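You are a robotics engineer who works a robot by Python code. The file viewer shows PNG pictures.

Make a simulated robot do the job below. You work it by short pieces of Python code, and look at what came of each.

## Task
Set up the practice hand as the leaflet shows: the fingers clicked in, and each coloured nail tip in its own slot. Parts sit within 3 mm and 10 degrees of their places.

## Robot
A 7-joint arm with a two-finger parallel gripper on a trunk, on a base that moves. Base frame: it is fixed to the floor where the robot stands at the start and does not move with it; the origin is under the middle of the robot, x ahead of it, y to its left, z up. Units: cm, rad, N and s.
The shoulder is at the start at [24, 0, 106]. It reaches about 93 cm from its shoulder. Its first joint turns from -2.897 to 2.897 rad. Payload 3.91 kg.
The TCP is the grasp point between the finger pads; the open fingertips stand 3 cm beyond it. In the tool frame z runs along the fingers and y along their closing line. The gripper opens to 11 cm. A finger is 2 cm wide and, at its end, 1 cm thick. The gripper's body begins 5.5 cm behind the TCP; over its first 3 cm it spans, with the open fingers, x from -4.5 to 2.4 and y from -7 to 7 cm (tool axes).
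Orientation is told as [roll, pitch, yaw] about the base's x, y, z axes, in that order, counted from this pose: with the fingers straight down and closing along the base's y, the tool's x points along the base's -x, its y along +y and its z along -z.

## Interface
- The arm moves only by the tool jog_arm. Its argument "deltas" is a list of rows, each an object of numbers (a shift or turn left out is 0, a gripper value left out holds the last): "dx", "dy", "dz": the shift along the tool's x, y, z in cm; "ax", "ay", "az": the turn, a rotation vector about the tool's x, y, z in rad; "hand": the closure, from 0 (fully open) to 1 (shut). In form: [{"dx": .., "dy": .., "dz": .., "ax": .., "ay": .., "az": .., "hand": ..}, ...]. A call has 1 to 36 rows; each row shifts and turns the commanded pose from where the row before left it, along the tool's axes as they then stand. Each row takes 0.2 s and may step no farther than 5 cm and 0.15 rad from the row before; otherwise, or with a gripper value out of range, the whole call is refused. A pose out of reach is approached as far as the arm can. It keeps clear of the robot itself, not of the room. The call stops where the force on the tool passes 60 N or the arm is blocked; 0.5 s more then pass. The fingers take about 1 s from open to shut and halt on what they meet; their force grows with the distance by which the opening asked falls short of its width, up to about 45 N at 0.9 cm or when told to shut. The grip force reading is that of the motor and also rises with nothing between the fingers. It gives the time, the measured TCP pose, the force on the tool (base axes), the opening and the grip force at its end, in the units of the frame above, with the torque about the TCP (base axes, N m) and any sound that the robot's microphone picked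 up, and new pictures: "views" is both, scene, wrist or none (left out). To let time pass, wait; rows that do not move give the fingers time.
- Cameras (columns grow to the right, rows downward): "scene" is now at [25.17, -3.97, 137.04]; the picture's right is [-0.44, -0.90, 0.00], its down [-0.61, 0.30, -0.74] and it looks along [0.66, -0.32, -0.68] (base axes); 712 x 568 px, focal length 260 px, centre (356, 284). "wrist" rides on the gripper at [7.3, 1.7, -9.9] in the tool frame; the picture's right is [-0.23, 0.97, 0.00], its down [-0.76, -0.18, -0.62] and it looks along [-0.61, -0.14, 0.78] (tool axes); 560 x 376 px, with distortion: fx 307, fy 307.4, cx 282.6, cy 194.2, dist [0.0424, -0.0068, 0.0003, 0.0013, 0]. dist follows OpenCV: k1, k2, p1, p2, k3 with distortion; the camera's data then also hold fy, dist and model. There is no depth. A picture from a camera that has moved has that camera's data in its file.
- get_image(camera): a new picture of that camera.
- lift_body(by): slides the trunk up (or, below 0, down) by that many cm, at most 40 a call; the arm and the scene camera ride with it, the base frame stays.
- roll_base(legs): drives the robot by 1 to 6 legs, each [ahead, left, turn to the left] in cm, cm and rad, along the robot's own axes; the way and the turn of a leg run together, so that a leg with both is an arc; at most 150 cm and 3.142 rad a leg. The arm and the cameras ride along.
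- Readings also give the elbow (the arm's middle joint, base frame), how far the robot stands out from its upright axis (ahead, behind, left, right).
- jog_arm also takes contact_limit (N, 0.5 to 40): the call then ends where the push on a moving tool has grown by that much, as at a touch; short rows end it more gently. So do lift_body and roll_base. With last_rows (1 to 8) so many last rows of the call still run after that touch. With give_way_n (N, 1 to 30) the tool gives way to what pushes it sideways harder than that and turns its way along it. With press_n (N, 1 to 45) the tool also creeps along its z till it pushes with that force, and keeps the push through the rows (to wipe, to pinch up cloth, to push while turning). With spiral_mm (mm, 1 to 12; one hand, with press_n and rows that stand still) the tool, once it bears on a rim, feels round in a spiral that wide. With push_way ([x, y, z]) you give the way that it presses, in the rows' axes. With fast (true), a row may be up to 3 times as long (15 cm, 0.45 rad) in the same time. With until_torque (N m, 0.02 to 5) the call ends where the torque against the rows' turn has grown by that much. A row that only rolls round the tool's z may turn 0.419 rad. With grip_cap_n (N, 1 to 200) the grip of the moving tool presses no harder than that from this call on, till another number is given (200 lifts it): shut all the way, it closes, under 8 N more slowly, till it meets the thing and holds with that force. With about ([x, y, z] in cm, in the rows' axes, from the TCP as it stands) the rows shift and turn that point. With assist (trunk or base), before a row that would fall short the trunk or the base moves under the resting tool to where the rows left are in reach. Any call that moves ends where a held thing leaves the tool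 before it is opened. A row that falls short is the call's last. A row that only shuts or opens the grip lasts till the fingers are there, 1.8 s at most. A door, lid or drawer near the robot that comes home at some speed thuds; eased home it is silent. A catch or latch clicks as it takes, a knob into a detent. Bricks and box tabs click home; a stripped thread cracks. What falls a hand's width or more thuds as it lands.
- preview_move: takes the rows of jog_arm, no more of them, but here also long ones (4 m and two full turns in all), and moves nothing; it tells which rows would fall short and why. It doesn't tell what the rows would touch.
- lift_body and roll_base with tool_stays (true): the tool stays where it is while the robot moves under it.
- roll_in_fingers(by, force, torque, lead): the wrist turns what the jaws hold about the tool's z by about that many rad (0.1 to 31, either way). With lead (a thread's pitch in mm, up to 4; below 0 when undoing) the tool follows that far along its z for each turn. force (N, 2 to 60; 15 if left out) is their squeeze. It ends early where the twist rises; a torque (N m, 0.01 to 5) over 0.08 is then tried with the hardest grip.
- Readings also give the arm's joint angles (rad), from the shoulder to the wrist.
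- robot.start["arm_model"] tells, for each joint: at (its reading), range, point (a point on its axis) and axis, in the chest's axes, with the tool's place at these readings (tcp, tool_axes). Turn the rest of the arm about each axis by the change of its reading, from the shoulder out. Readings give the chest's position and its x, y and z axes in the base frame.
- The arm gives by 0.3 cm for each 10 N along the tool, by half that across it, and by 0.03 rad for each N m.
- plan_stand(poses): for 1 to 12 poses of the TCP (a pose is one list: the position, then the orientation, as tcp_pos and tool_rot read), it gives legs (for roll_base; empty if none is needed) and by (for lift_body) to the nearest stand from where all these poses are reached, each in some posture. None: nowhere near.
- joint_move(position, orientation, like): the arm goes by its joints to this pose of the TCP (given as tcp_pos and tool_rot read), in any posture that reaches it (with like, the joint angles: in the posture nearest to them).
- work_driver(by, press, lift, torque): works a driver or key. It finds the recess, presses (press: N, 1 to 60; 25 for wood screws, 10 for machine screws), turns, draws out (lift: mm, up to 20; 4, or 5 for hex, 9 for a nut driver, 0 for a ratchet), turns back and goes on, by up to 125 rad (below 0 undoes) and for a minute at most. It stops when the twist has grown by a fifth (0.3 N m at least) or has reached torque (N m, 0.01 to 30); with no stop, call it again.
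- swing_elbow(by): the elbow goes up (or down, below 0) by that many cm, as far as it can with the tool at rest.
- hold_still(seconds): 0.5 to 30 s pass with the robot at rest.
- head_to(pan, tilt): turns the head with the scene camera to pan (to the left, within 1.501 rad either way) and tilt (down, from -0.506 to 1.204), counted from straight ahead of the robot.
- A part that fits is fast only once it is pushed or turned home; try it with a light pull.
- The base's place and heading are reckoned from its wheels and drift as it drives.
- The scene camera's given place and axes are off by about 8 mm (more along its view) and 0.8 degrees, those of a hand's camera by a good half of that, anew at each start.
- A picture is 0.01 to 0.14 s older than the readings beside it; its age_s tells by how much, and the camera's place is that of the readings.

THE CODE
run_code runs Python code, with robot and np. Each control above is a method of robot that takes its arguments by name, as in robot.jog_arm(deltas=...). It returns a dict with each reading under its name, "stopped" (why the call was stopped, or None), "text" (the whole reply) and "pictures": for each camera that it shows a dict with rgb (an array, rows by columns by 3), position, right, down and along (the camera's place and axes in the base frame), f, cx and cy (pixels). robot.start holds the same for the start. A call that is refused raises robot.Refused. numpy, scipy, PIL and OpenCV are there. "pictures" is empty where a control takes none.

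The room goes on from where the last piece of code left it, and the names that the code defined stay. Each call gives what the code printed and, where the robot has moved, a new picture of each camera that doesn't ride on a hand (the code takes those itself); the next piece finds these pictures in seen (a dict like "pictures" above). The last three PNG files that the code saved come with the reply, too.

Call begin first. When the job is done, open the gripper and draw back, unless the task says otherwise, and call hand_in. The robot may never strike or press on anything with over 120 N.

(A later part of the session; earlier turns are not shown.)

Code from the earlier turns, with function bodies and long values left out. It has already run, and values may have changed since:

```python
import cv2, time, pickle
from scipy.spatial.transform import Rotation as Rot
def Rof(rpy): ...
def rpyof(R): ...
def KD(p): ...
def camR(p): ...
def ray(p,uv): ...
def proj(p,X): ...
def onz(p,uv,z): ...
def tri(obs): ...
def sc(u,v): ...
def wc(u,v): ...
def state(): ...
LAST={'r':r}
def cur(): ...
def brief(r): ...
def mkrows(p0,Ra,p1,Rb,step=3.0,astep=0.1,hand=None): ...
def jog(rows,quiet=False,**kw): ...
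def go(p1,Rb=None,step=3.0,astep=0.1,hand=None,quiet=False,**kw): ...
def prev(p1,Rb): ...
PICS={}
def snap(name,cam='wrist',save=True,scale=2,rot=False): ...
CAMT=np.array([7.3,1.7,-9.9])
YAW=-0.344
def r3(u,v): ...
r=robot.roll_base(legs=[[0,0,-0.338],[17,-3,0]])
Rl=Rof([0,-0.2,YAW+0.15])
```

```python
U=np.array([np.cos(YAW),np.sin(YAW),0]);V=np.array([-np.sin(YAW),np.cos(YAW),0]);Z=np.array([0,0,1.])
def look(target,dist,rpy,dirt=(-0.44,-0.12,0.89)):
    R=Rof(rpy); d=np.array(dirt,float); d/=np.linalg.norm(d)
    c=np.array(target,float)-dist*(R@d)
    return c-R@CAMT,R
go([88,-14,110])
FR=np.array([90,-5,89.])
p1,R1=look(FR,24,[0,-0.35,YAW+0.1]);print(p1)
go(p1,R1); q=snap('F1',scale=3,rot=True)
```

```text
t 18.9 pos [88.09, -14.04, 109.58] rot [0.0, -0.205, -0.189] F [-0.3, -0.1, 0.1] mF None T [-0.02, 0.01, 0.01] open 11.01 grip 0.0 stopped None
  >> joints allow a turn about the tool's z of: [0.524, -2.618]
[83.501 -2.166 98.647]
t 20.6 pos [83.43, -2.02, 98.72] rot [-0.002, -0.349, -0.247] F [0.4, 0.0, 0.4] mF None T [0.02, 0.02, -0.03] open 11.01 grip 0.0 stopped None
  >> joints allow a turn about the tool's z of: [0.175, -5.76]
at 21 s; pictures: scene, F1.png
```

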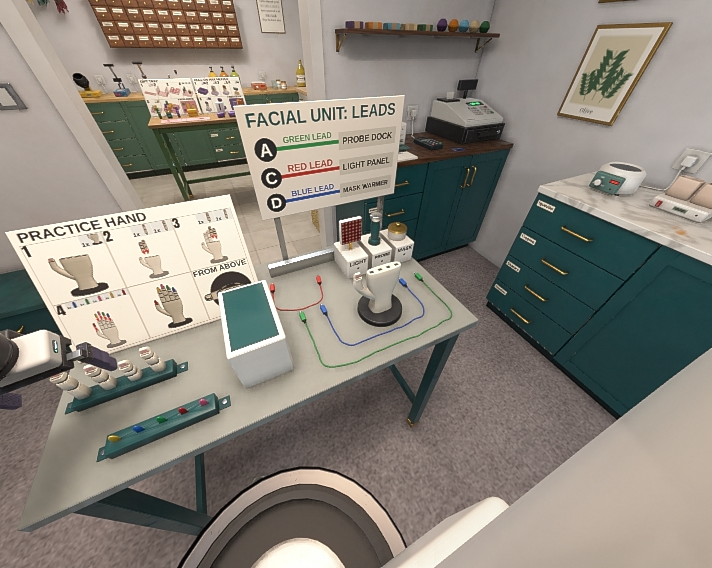

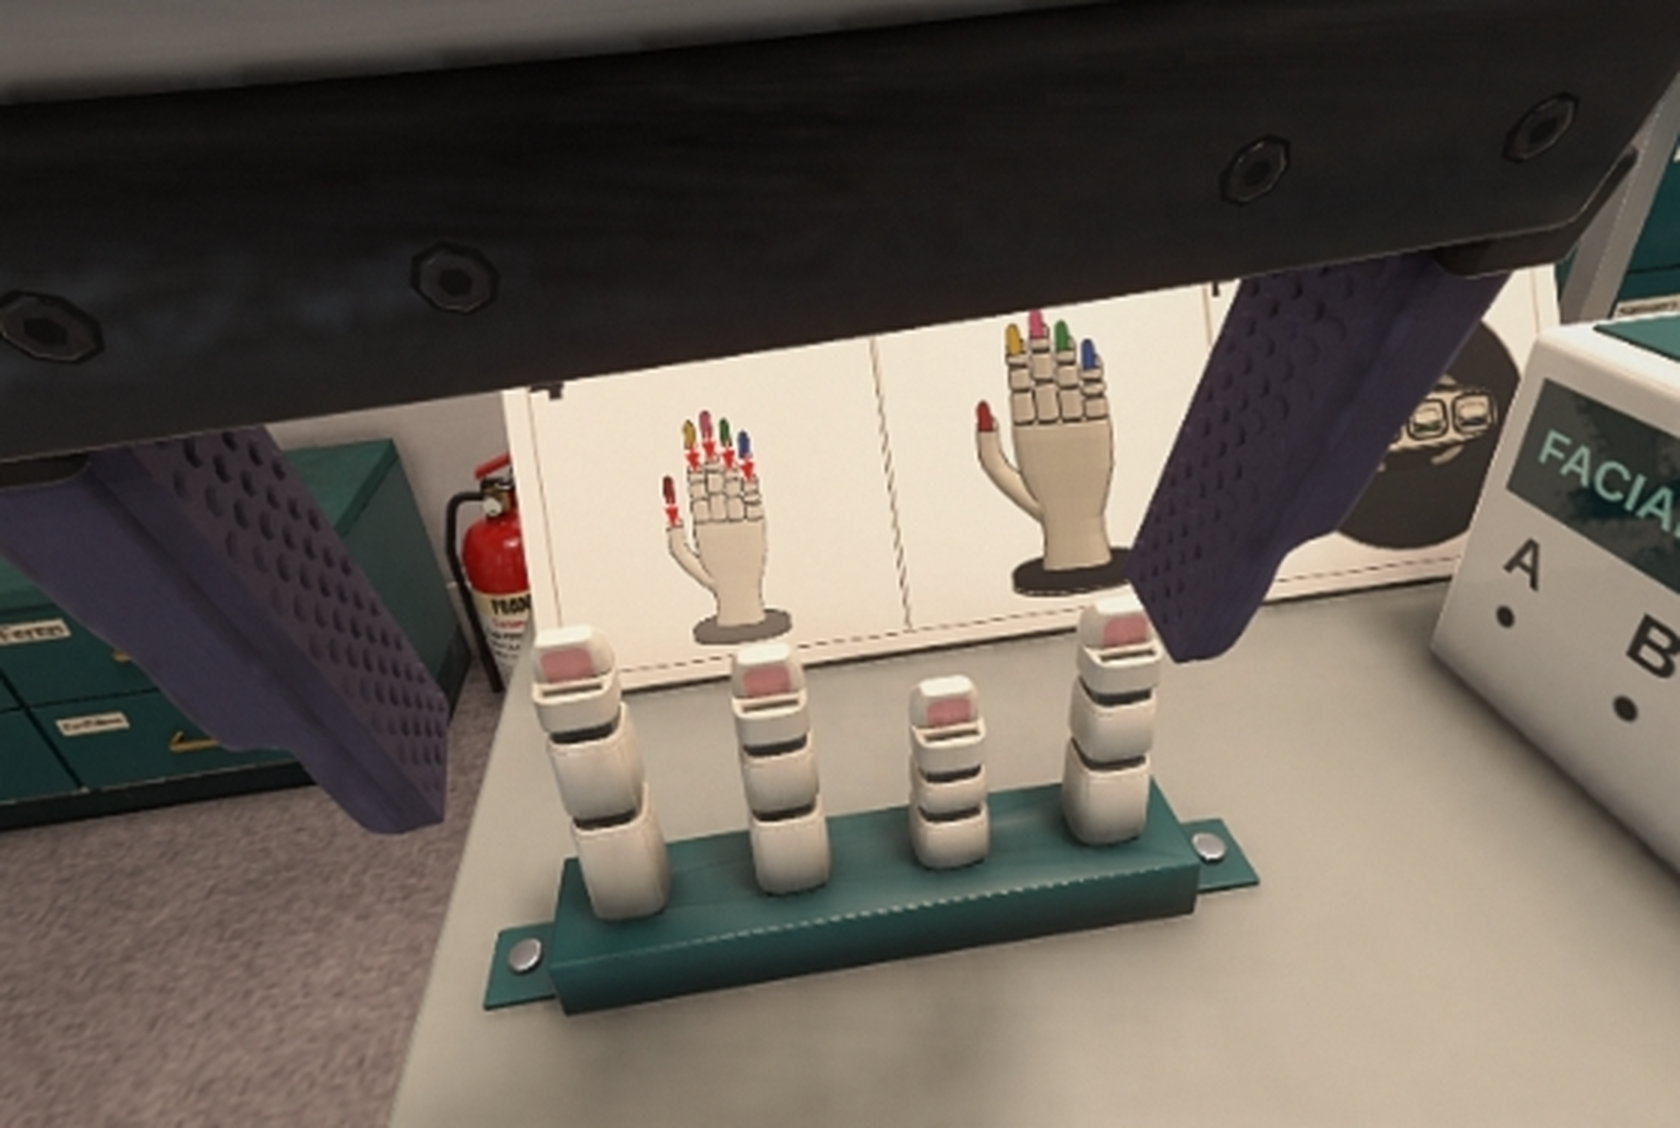

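```python
def T(u,v,z): return u*U+v*V+z*Z
def uvz(p): p=np.asarray(p); return np.stack([p@U,p@V,p[...,2]],-1)
RW=Rof([0,0,YAW+np.pi/2])
go(T(80,25,104),Rof([0,0,YAW+0.1]));snap('C1')
go(T(86,22,102),Rof([0,0,YAW+0.8]));snap('C2')
go(T(86,24,101),RW);snap('C3')
```

```text
t 22.4 pos [83.77, -3.38, 103.97] rot [-0.001, -0.006, -0.238] F [-0.1, 0.4, -0.1] mF None T [-0.01, -0.01, -0.03] open 11.01 grip 0.0 stopped None
  >> joints allow a turn about the tool's z of: [0.175, -1.571]
t 24.3 pos [88.4, -8.29, 101.97] rot [0.005, 0.003, 0.453] F [0.3, 0.1, -0.1] mF None T [0.01, -0.02, -0.02] open 11.01 grip 0.1 stopped None
  >> joints allow a turn about the tool's z of: [1.047, -1.571]
t 26.3 pos [89.11, -6.47, 101.04] rot [-0.005, 0.004, 1.228] F [-0.7, 0.7, -0.1] mF None T [0.0, -0.02, -0.03] open 11.01 grip 0.1 stopped None
  >> joints allow a turn about the tool's z of: [1.745, -1.047]
at 26 s; pictures: scene, C1.png, C2.png, C3.png
```

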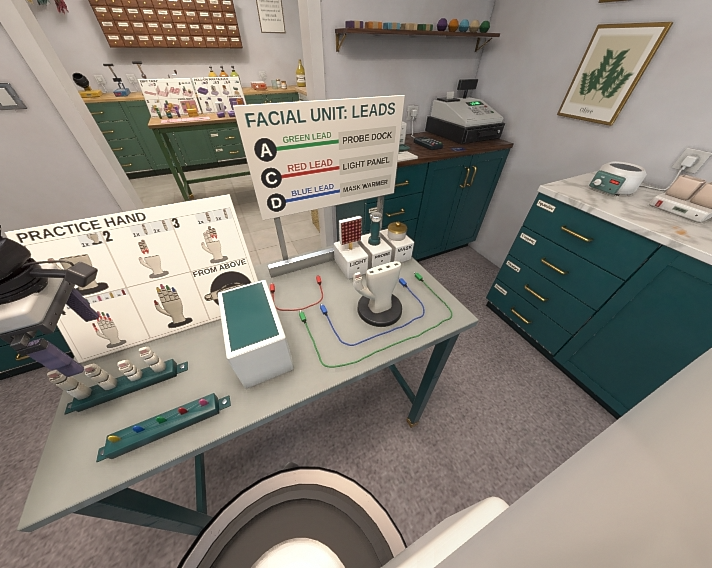

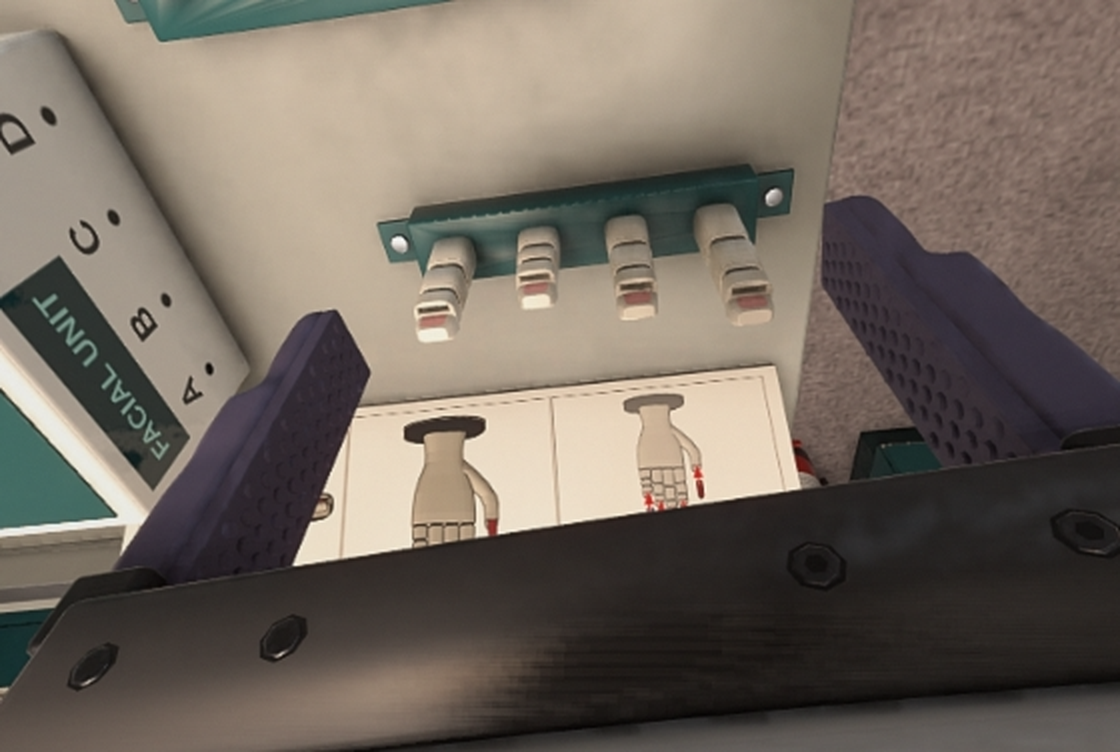

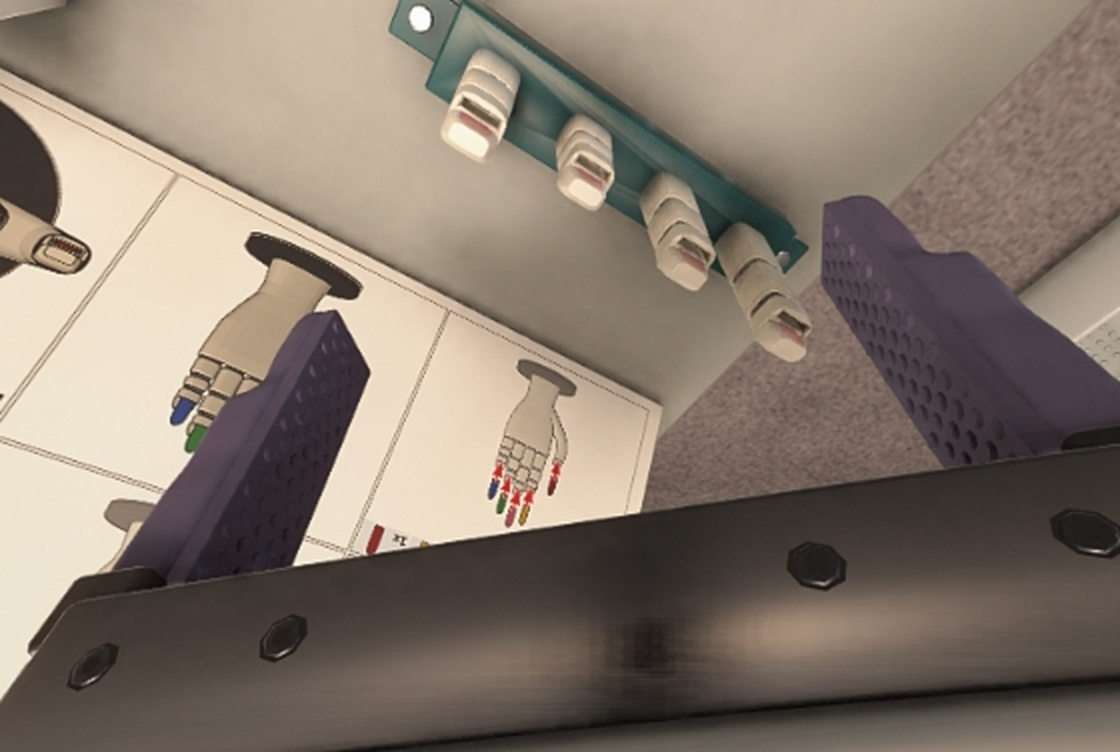

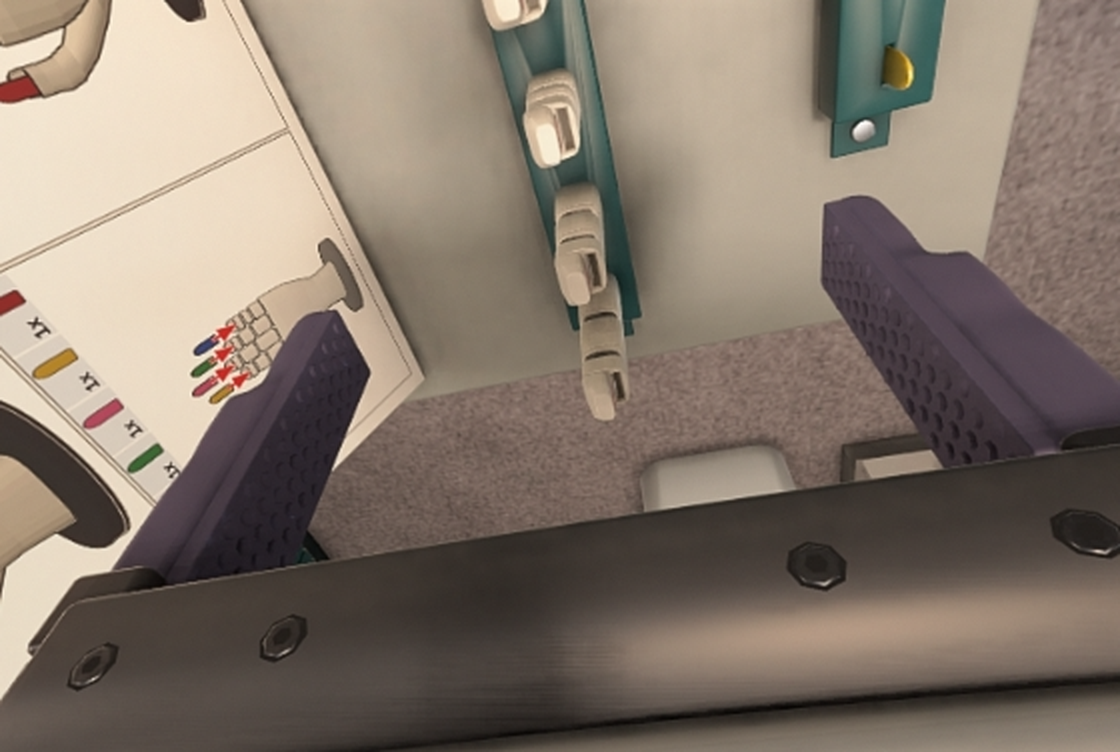

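```python
go(T(82,15,102),RW,quiet=True);snap('C4')
go(T(73,14,100),RW,quiet=True);snap('C5')
go(T(80,15,104),Rof([0,0,YAW+2.3]));snap('C6')
```

```text
t 30.9 pos [80.14, -12.8, 103.97] rot [0.003, 0.001, 1.953] F [-0.2, 0.2, 0.2] mF None T [-0.01, -0.01, 0.0] open 11.01 grip 0.0 stopped None
  >> joints allow a turn about the tool's z of: [2.793, -0.349]
at 31 s; pictures: scene, C4.png, C5.png, C6.png
```

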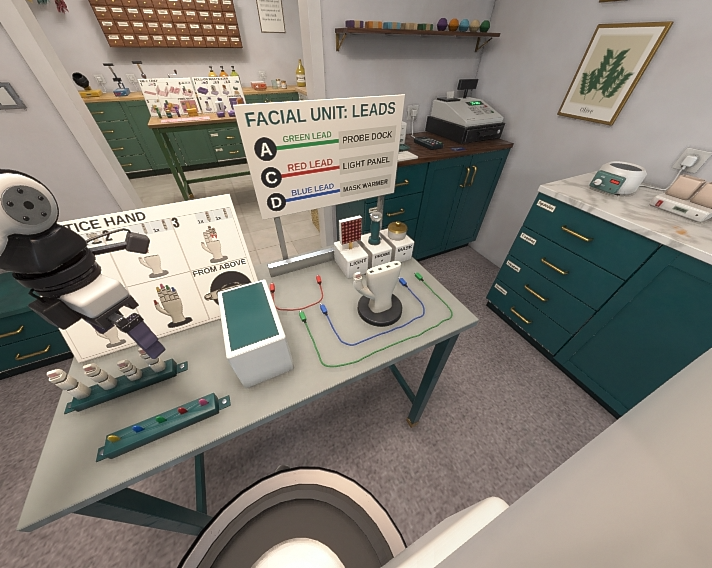

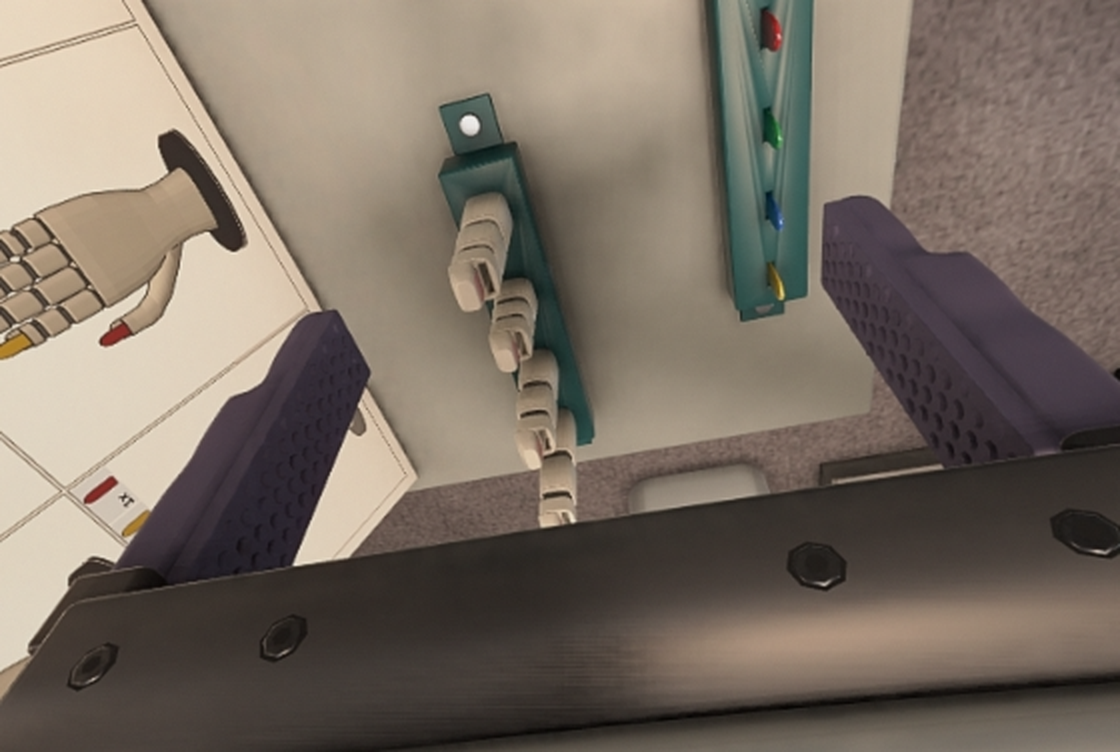

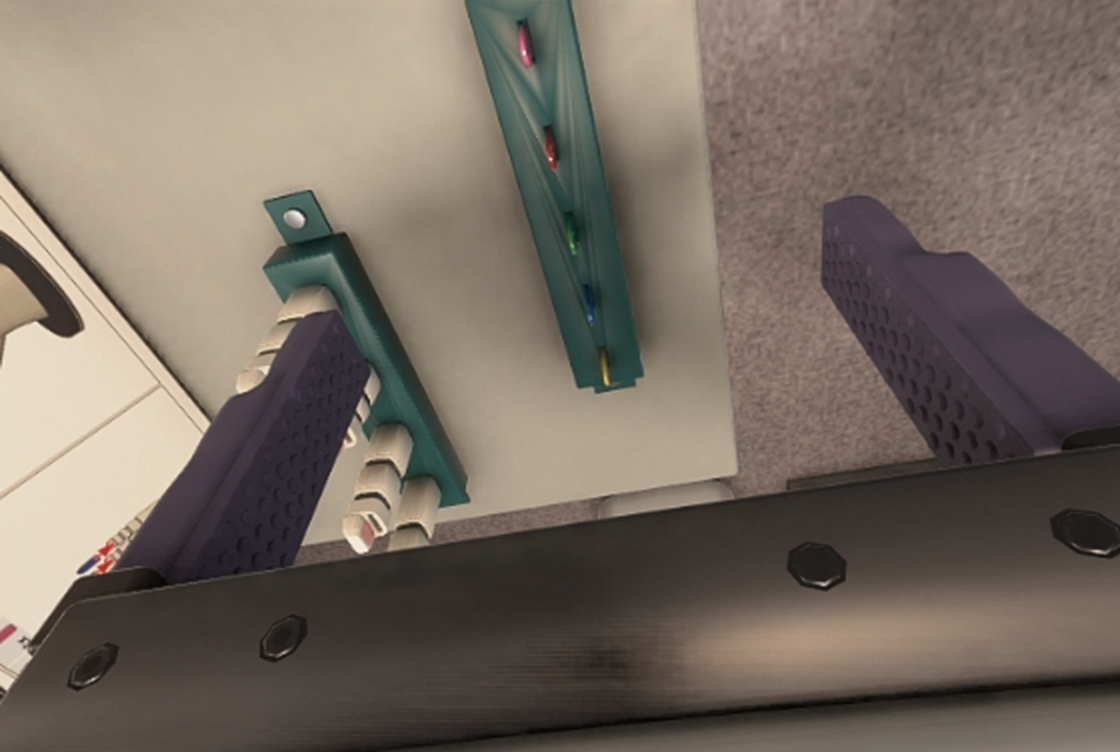

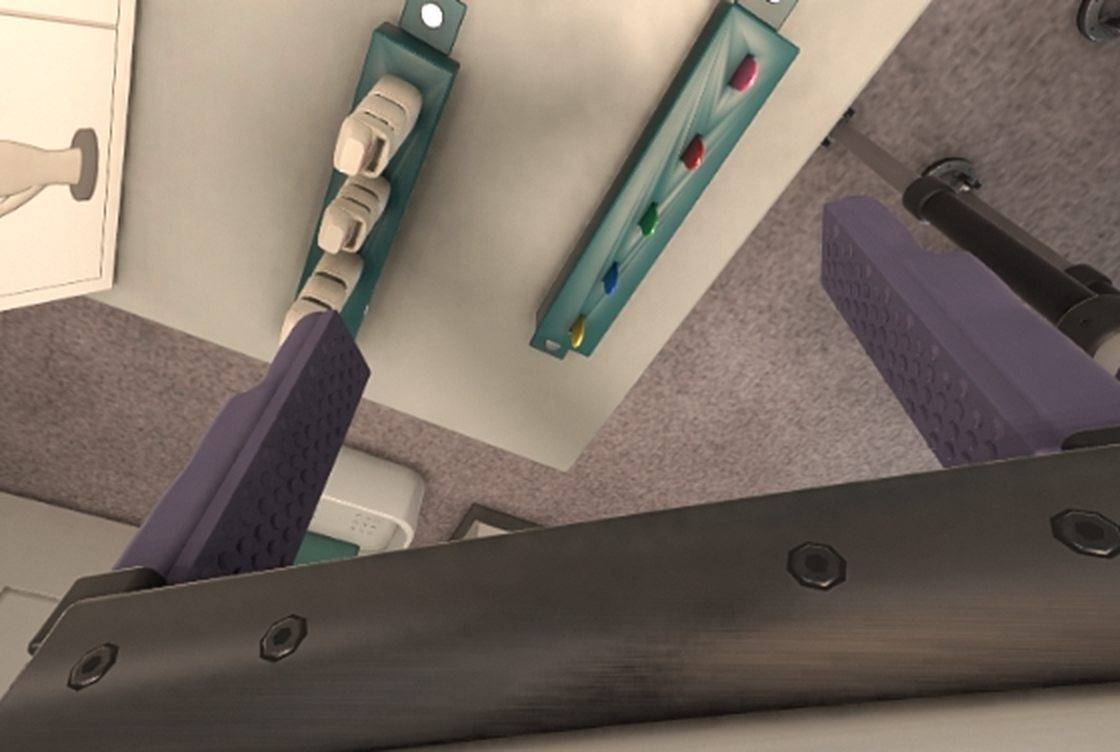

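```python
go(T(74,17,102),Rof([0,0.3,YAW+1.4]),quiet=True);snap('C7')
go(T(71,17,100),Rof([0,0,YAW+0.8]),quiet=True);snap('C8')
go(T(68,19,98),Rof([0,0,YAW+0.1]));snap('C9')
```

```text
t 37.1 pos [70.49, -4.93, 97.93] rot [-0.003, -0.004, -0.243] F [0.2, -0.5, -0.4] mF None T [-0.02, 0.02, 0.01] open 11.01 grip 0.1 stopped None
  >> joints allow a turn about the tool's z of: [0.524, -1.571]
at 37 s; pictures: scene, C7.png, C8.png, C9.png
```

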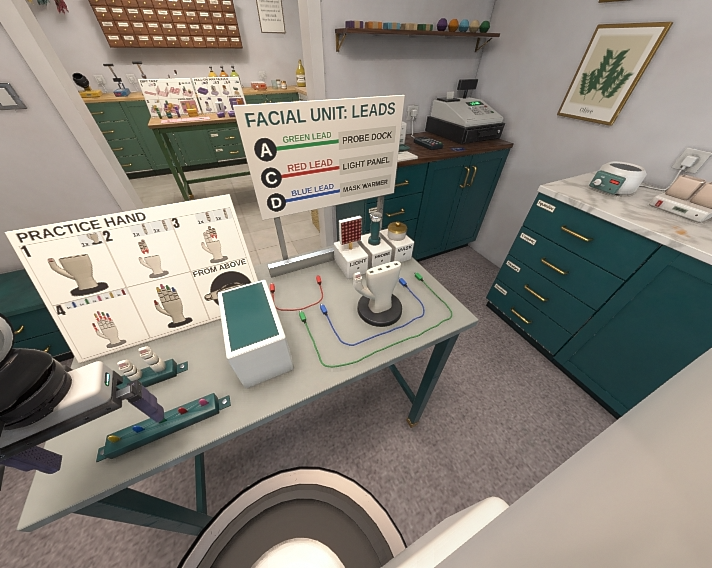

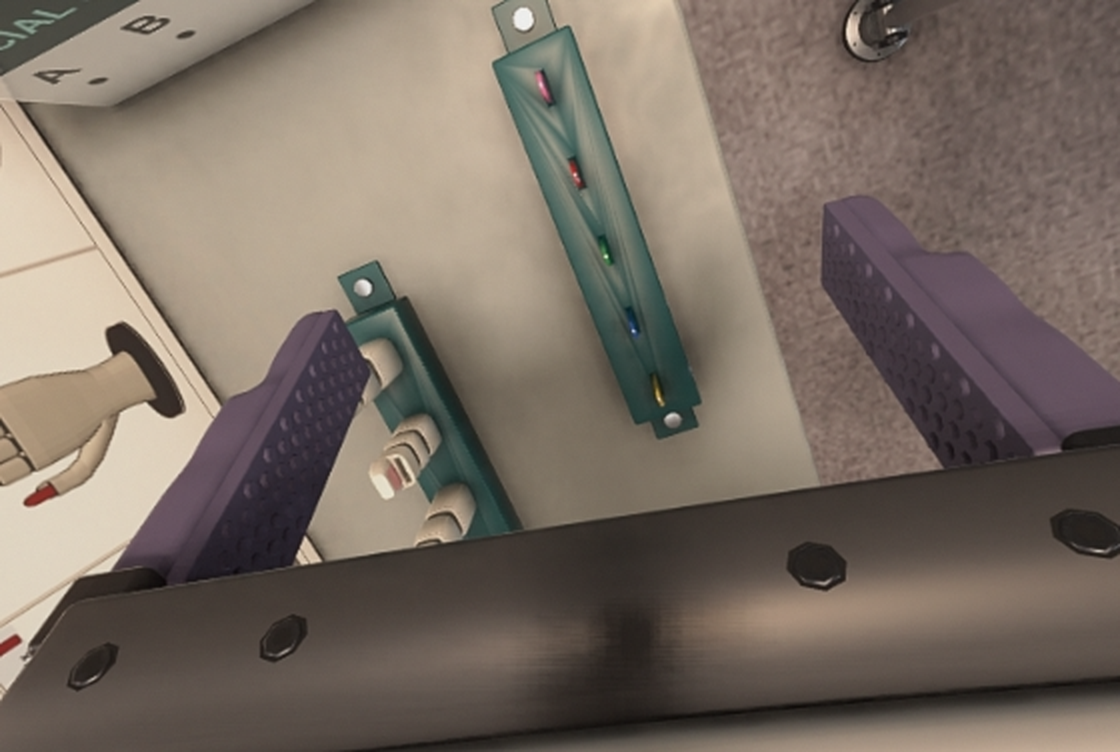

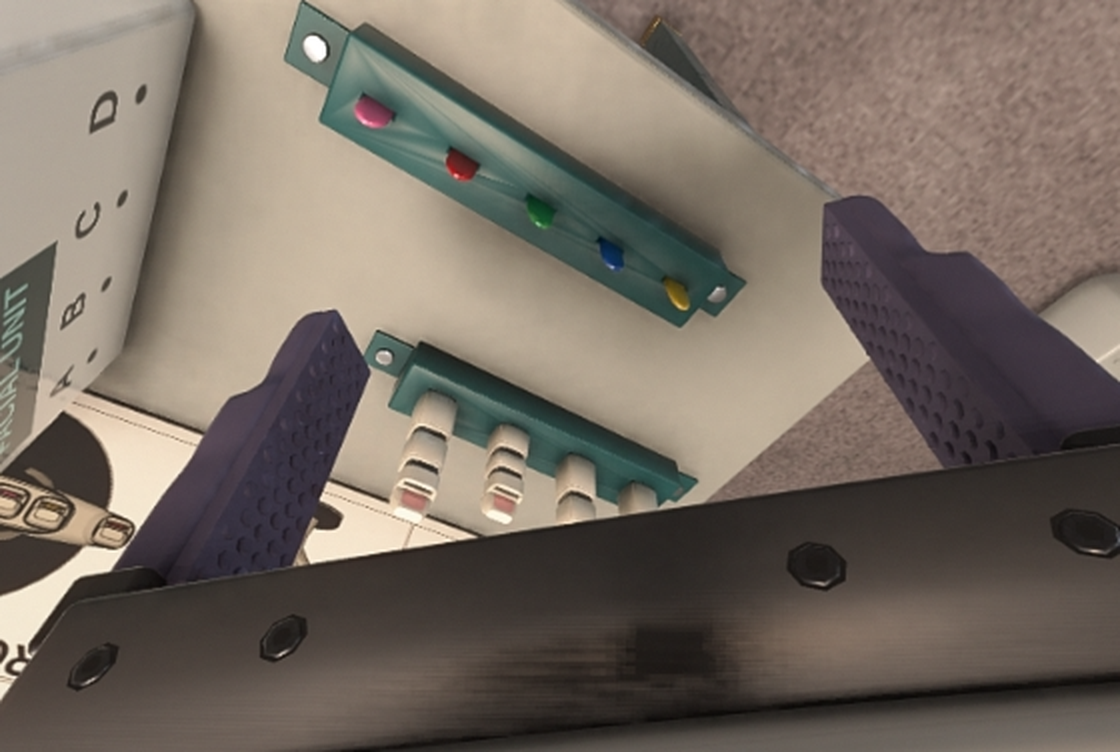

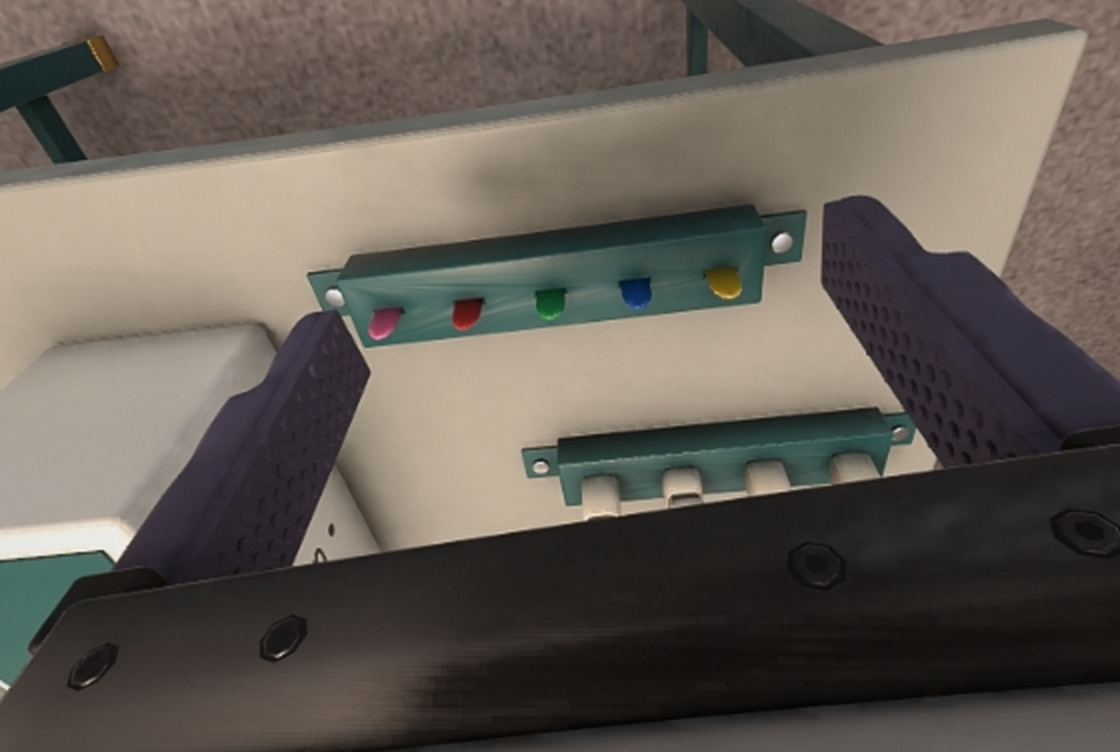

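```python
from scipy.optimize import least_squares
from scipy import ndimage as ndi
def blob(q,uv,rad=8,dark=False):
    g=q['rgb'].astype(float)[...,0]
    x0,y0=int(round(uv[0])),int(round(uv[1]))
    xs=slice(max(0,x0-rad),x0+rad+1);ys=slice(max(0,y0-rad),y0+rad+1)
    w=g[ys,xs]; k=8
    w=cv2.resize(w,None,fx=k,fy=k,interpolation=cv2.INTER_CUBIC)
    if dark: w=-w
    cx,cy=int((x0-xs.start+.5)*k),int((y0-ys.start+.5)*k)
    c=np.median(w[cy-k:cy+k,cx-k:cx+k]); bg=np.percentile(w,35)
    m=w>(bg+0.42*(c-bg)); l,n=ndi.label(m); m=ndi.binary_fill_holes(l==l[cy,cx])
    yy,xx=np.nonzero(m)
    return np.array([(xx.mean()+.5)/k-.5+xs.start,(yy.mean()+.5)/k-.5+ys.start]),m.sum()/k/k
raw={'F1':{'fL':r3(524,955),'fR':r3(1208,846),'A':r3(1506,617),'B':r3(1626,709)},
'C1':{'fR':wc(400,243),'fL':wc(773,197),'A':wc(210,369),'B':wc(166,300),'C':wc(113,217),'D':wc(48,116)},
'C2':{'fR':wc(420,18)},'C3':{'tL':wc(863,131)},'C4':{'fR':wc(470,125)},'C5':{'fR':wc(294,218)},'C6':{'fR':wc(432,15)},
'C7':{'tR':wc(523,19),'tL':wc(672,420),'fR':wc(363,288),'A':wc(98,81),'B':wc(186,34)},
'C8':{'tR':wc(316,47),'fR':wc(384,357),'D':wc(141,94),'C':wc(122,199),'B':wc(106,285),'A':wc(93,356)},
'C9':{'tL':wc(782,242),'tR':wc(334,296),'fR':wc(541,467),'fL':wc(899,434),'D':wc(331,530)}}
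OBS=[]
for n,d in raw.items():
    for k,uv in d.items():
        c,a=blob(PICS[n],uv,dark=len(k)==1); print(n,k,c-uv,a)
        OBS.append((n,k,c if np.linalg.norm(c-uv)<1 else np.array(uv)))
for n in raw:
    q=PICS[n]; print(q['R'].T@(q['position']-q['tcp']),Rot.from_matrix(q['R'].T@camR(q)).as_rotvec())
```

```text
F1 fL [-0.208  0.38 ] 86.546875
F1 fR [-0.18   0.281] 73.5
F1 A [0.389 0.194] 33.671875
F1 B [0.344 0.149] 52.09375
C1 fR [-0.27   0.593] 47.375
C1 fL [0.281 0.139] 56.328125
C1 A [-0.301 -0.023] 19.15625
C1 B [0.043 0.128] 27.296875
C1 C [0.323 0.337] 36.453125
C1 D [0.307 0.035] 51.34375
C2 fR [0.034 0.346] 105.78125
C3 tL [ 0.284 -0.245] 80.984375
C4 fR [-0.043  0.093] 77.75
C5 fR [0.244 0.402] 70.421875
C6 fR [-0.057  0.16 ] 97.078125
C7 tR [ 0.183 -0.068] 90.28125
C7 tL [ 0.421 -0.007] 52.125
C7 fR [ 0.095 -0.189] 57.671875
C7 A [0.106 0.071] 23.84375
C7 B [0.033 0.409] 28.015625
C8 tR [-0.503  0.778] 111.984375
C8 fR [-0.042  0.448] 49.109375
C8 D [0.104 0.135] 37.546875
C8 C [ 0.188 -0.145] 27.640625
C8 B [ 0.186 -0.405] 20.953125
C8 A [-0.288 -0.021] 17.859375
C9 tL [-0.073  0.395] 70.0
C9 tR [0.505 0.73 ] 57.25
C9 fR [-0.226  0.507] 38.21875
C9 fL [0.48  0.071] 45.765625
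C9 D [ 0.249 -0.002] 16.03125
[ 7.326  1.686 -9.842] [-0.479 -0.601  1.722]
[ 7.316  1.802 -9.936] [-0.479 -0.605  1.724]
[ 7.332  1.702 -9.71 ] [-0.477 -0.603  1.724]
[ 7.266  1.725 -9.75 ] [-0.481 -0.606  1.722]
[ 7.316  1.675 -9.986] [-0.478 -0.602  1.721]
[ 7.37   1.62  -9.972] [-0.478 -0.605  1.723]
[ 7.27   1.622 -9.908] [-0.476 -0.601  1.723]
[ 7.419  1.742 -9.888] [-0.477 -0.604  1.722]
[ 7.134  1.654 -9.692] [-0.478 -0.602  1.723]
[ 7.318  1.68  -9.894] [-0.48  -0.6    1.723]
at 37 s; pictures: none, as the robot has not moved
```

```python
for i in range(3):
    r=robot.hold_still(seconds=0.5);LAST['r']=r
    q=snap('tmp',save=False); print(r['tcp_pos'],r['tool_rot'],q['position'],q['R'].T@(q['position']-q['tcp']),Rot.from_matrix(q['R'].T@camR(q)).as_rotvec())
def corr(q,x):
    R=camR(q); q2=dict(q); q2['position']=q['position']+R@x[:3]; R2=R@Rot.from_rotvec(x[3:6]).as_matrix()
    q2['right'],q2['down'],q2['along']=R2.T; return q2
def BA(OBS,x0=np.zeros(6)):
    keys=sorted({k for n,k,c in OBS})
    P0=[tri([(corr(PICS[n],x0),c) for n,k2,c in OBS if k2==k])[0] for k in keys]
    def res(x):
        P=x[6:].reshape(-1,3)
        return np.concatenate([proj(corr(PICS[n],x),P[keys.index(k)])[0]-c for n,k,c in OBS]+[x[:3]/0.4*0.5,x[3:6]/0.007*0.5])
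    s=least_squares(res,np.r_[x0,np.ravel(P0)],loss='soft_l1',f_scale=0.7)
    e=s.fun[:-6].reshape(-1,2)
    cov=np.linalg.inv(s.jac.T@s.jac)*e.var()
    return s.x[:6],dict(zip(keys,s.x[6:].reshape(-1,3))),e,np.sqrt(np.diag(cov))[:6]
XC,PT,e,sd=BA(OBS)
print(XC[:3],XC[3:]*1000,sd,e.std())
for o,ee in zip(OBS,e): print(o[:2],ee)
for k in PT: print(k,uvz(PT[k]))
```

```text
[70.49, -4.93, 97.92] [-0.001, -0.003, -0.241] [ 63.83  -1.56 107.87] [ 7.242  1.673 -9.973] [-0.48  -0.604  1.722]
[70.49, -4.93, 97.92] [0.0, -0.004, -0.239] [ 63.83  -1.56 107.88] [ 7.229  1.698 -9.989] [-0.478 -0.604  1.724]
[70.49, -4.93, 97.92] [0.0, -0.006, -0.239] [ 63.83  -1.56 107.88] [  7.209   1.698 -10.003] [-0.476 -0.603  1.724]
[-0.461  0.61   0.034] [6.607 8.423 6.447] [2.344 3.002 1.198 0.075 0.068 0.042] 8.421895704515107
('F1', 'fL') [-0.036  0.936]
('F1', 'fR') [-0.055  0.489]
('F1', 'A') [-0.123  0.139]
('F1', 'B') [-0.181  0.169]
('C1', 'fR') [ 0.426 -0.621]
('C1', 'fL') [ 0.702 -0.685]
('C1', 'A') [ 0.95  -0.462]
('C1', 'B') [ 0.856 -0.483]
('C1', 'C') [ 0.266 -0.647]
('C1', 'D') [-0.023  0.053]
('C2', 'fR') [-0.302  0.007]
('C3', 'tL') [-0.002 -0.527]
('C4', 'fR') [-0.606 -0.069]
('C5', 'fR') [ 1.997 -1.246]
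('C6', 'fR') [0.447 0.029]
('C7', 'tR') [-0.239  0.259]
('C7', 'tL') [-0.171  0.345]
('C7', 'fR') [-0.193  0.267]
('C7', 'A') [0.237 0.045]
('C7', 'B') [0.127 0.214]
('C8', 'tR') [ 0.244 -0.665]
('C8', 'fR') [0.224 0.71 ]
('C8', 'D') [0.079 2.08 ]
('C8', 'C') [-0.381  0.258]
('C8', 'B') [-0.822  0.025]
('C8', 'A') [-1.005  0.196]
('C9', 'tL') [ 0.267 -0.084]
('C9', 'tR') [-0.058  0.459]
('C9', 'fR') [0.211 0.121]
('C9', 'fL') [-0.574 -0.299]
('C9', 'D') [-34.677 -57.463]
A [91.375  3.261 85.675]
B [86.828  3.275 85.769]
C [82.243  3.36  85.995]
D [77.777  3.485 86.289]
fL [86.488 35.187 82.804]
fR [86.478 15.11  82.876]
tL [73.94  27.759 82.931]
tR [74.009  7.357 82.962]
at 39 s; pictures: scene
```

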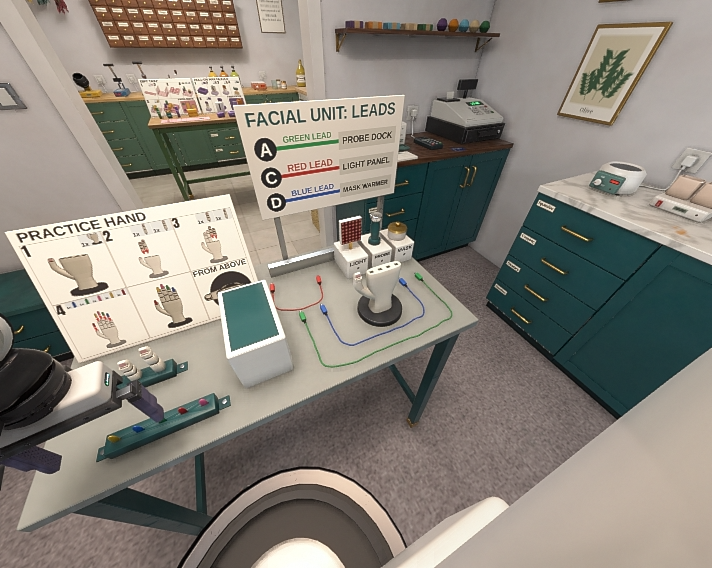

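```python
OBS=[o for o in OBS if o[:2]!=('C9','D')]
XC,PT,e,sd=BA(OBS)
print(XC[:3],XC[3:]*1000,sd*10,e.std())
for o,ee in zip(OBS,e): print(o[:2],ee)
for k in PT: print(k,uvz(PT[k]))
for i in range(3):
    q=snap('tmp',save=False); print(q['position'],q['right']*1000,q['along']*1000)
print(PICS['C9']['position'],PICS['C9']['right']*1000,PICS['C9']['along']*1000)
for n in ['C9','tmp']: print([blob(PICS[n],c)[0] for m,k,c in OBS if m=='C9'])
print(robot.get_image(camera='wrist')['text'])
```

```text
[-0.419  0.582  0.004] [5.746 7.396 6.62 ] [1.4   1.842 0.744 0.046 0.041 0.025] 0.5257137757678174
('F1', 'fL') [-0.068  1.035]
('F1', 'fR') [-0.152  0.554]
('F1', 'A') [-0.109  0.211]
('F1', 'B') [-0.165  0.251]
('C1', 'fR') [ 0.375 -0.628]
('C1', 'fL') [ 0.74  -0.685]
('C1', 'A') [ 0.942 -0.454]
('C1', 'B') [ 0.85  -0.476]
('C1', 'C') [ 0.258 -0.616]
('C1', 'D') [ 0.207 -0.44 ]
('C2', 'fR') [-0.495  0.147]
('C3', 'tL') [-0.002 -0.391]
('C4', 'fR') [-0.704 -0.028]
('C5', 'fR') [ 2.061 -1.21 ]
('C6', 'fR') [0.395 0.181]
('C7', 'tR') [-0.229  0.342]
('C7', 'tL') [-0.13   0.372]
('C7', 'fR') [-0.128  0.248]
('C7', 'A') [0.249 0.057]
('C7', 'B') [0.145 0.233]
('C8', 'tR') [ 0.21  -0.592]
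('C8', 'fR') [0.233 0.614]
('C8', 'D') [-0.305  0.195]
('C8', 'C') [-0.368  0.251]
('C8', 'B') [-0.813 -0.049]
('C8', 'A') [-0.986  0.126]
('C9', 'tL') [ 0.149 -0.091]
('C9', 'tR') [-0.134  0.383]
('C9', 'fR') [ 0.122 -0.043]
('C9', 'fL') [-0.517 -0.34 ]
A [91.374  3.235 85.668]
B [86.821  3.252 85.757]
C [82.227  3.345 85.988]
D [77.758  3.341 86.052]
fL [86.486 35.203 82.81 ]
fR [86.473 15.104 82.862]
tL [73.925 27.764 82.946]
tR [73.99   7.356 82.959]
[ 63.83  -1.56 107.88] [452.1 891.9   0.2] [ 559.2 -283.4 -779.1]
[ 63.83  -1.56 107.88] [452.1 891.9   0.2] [ 559.2 -283.4 -779.1]
[ 63.83  -1.56 107.88] [452.1 891.9   0.2] [ 559.2 -283.4 -779.1]
[ 63.76  -1.5  107.79] [453.5 891.2  -0. ] [ 558.  -284.  -779.7]
[array([390.473, 120.932]), array([167.015, 148.179]), array([269.779, 233.474]), array([449.49, 216.57])]
[array([389.943, 121.293]), array([166.45, 147.93]), array([269.154, 233.457]), array([448.544, 216.936])]
taken
at 39 s; pictures: none, as the robot has not moved
```

```python
def still(t=0.5):
    r=robot.hold_still(seconds=t);LAST['r']=r;return r
def shot(name,**kw):
    still(); return snap(name,**kw)
go(T(70,19,114),Rof([0,0,YAW+0.1]),quiet=True)
go(T(76,-32,112),Rof([0,0,YAW+0.1]));shot('H1')
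go(T(80,-36,112),Rof([0,0,YAW+0.8]));shot('H2')
go(T(83,-36,112),RW);shot('H3')
```

```text
t 44.2 pos [60.59, -55.38, 111.85] rot [0.006, 0.003, -0.245] F [0.3, -0.6, -0.5] mF None T [-0.02, 0.01, 0.05] open 11.01 grip 0.2 stopped None
  >> joints allow a turn about the tool's z of: [1.571, -4.538]
t 46.6 pos [63.1, -60.86, 112.06] rot [0.002, 0.003, 0.461] F [-1.2, 0.3, 0.0] mF None T [0.01, -0.03, 0.0] open 11.01 grip 0.1 stopped None
  >> joints allow a turn about the tool's z of: [2.094, -3.84]
t 49.2 pos [65.88, -62.09, 112.1] rot [-0.004, 0.003, 1.228] F [0.2, 0.5, -0.2] mF None T [0.02, -0.03, -0.01] open 11.01 grip 0.1 stopped None
  >> joints allow a turn about the tool's z of: [2.793, -3.142]
at 50 s; pictures: scene, H1.png, H2.png, H3.png
```

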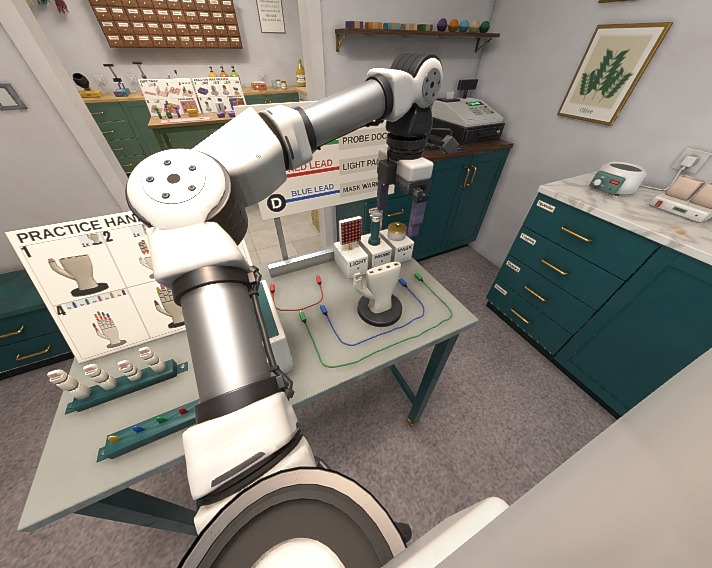

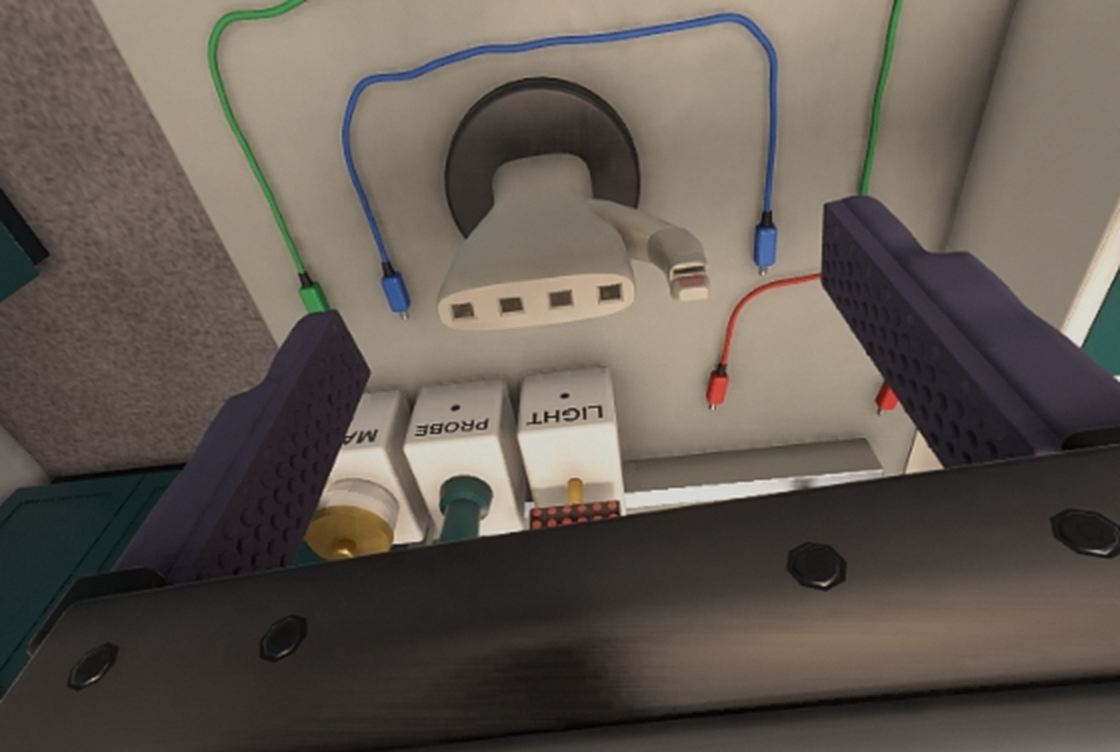

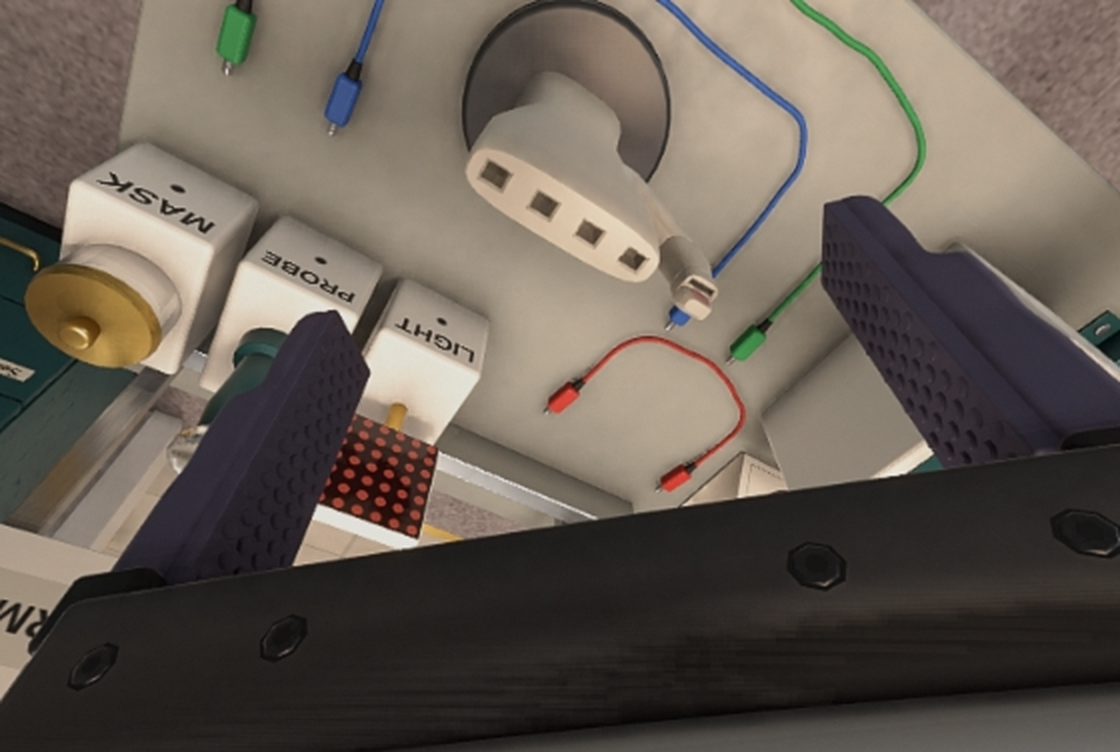

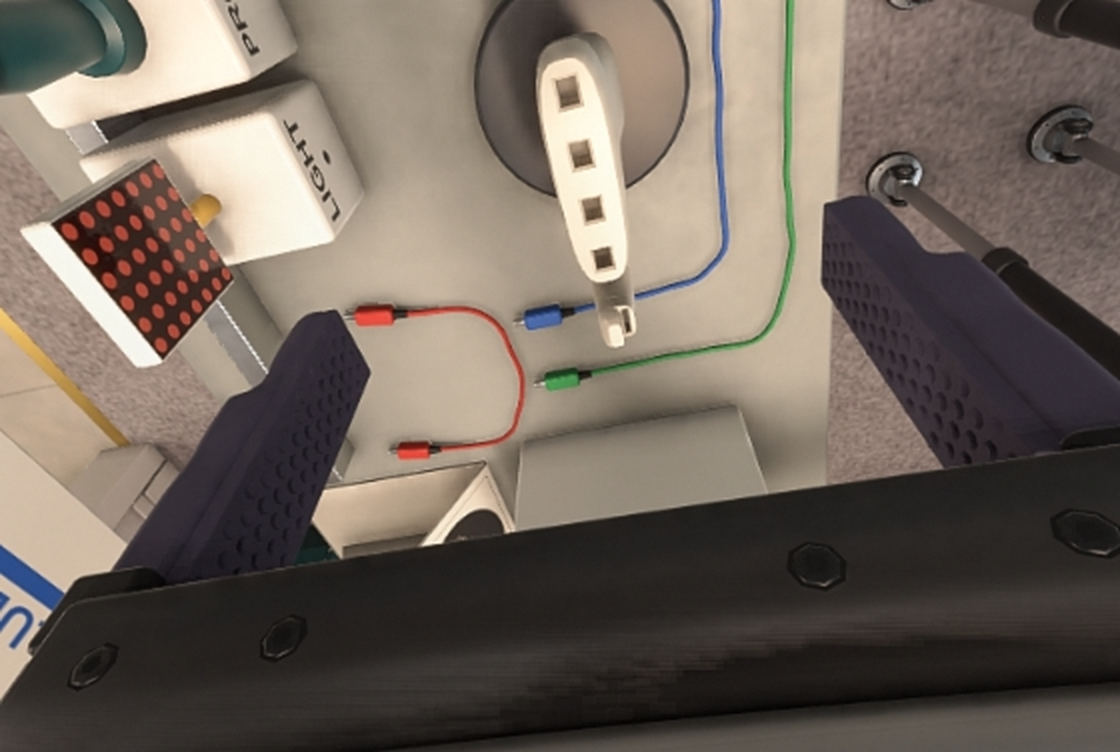

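```python
def C(n): return corr(PICS[n],XC)
rawH={'H1':{'s1':(610,293),'s2':(561,299),'s3':(511,305),'s4':(462,311),'hl':(564,396),'hp':(456,408),'th':(692,294)},
'H2':{'s1':(633,259),'s2':(589,233),'s3':(543,205),'s4':(495,175),'hl':(442,322),'hp':(320,261),'th':(694,310)},
'H3':{'s1':(602,259),'s2':(593,209),'s3':(582,154),'s4':(569,92),'hl':(328,157),'th':(617,338)}}
for k in rawH['H1']:
    X,e=tri([(C(n),wc(*d[k])) for n,d in rawH.items() if k in d]);print(k,uvz(X),e)
print(uvz(tri([(C('H2'),wc(418,542)),(C('H3'),wc(158,362))])[0]))
```

```text
s1 [ 82.778 -30.845  97.525] [0.073 0.044 0.108]
s2 [ 82.763 -33.139  97.534] [0.046 0.037 0.067]
s3 [ 82.736 -35.448  97.6  ] [0.07  0.048 0.081]
s4 [ 82.723 -37.727  97.628] [0.085 0.033 0.088]
hl [ 97.489 -34.916  86.111] [0.034 0.021 0.024]
hp [ 97.9   -43.452  85.537] [0.009 0.009]
th [ 82.871 -27.326  98.492] [0.109 0.109 0.137]
[102.886 -31.505  99.81 ]
at 50 s; pictures: none, as the robot has not moved
```

```python
go(T(82.7,-35,103.5),RW,quiet=True);shot('H4',scale=3)
go(T(82.7,-33,104),Rof([0,0,YAW+2.6]));shot('H5',scale=3)
go(T(81.5,-32,103.5),Rof([0,0,YAW+0.15]));shot('H6',scale=3)
```

```text
t 53.8 pos [66.61, -59.01, 103.8] rot [0.003, 0.001, 2.253] F [0.4, 0.4, 0.1] mF None T [0.01, -0.03, 0.0] open 11.01 grip 0.2 stopped None
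  >> joints allow a turn about the tool's z of: [3.84, -2.094]
t 59.7 pos [65.98, -57.67, 103.65] rot [0.002, -0.001, -0.194] F [-0.9, -0.2, -0.3] mF None T [-0.05, -0.01, 0.02] open 11.01 grip 0.0 stopped None
  >> joints allow a turn about the tool's z of: [1.571, -4.538]
at 60 s; pictures: scene, H4.png, H5.png, H6.png
```

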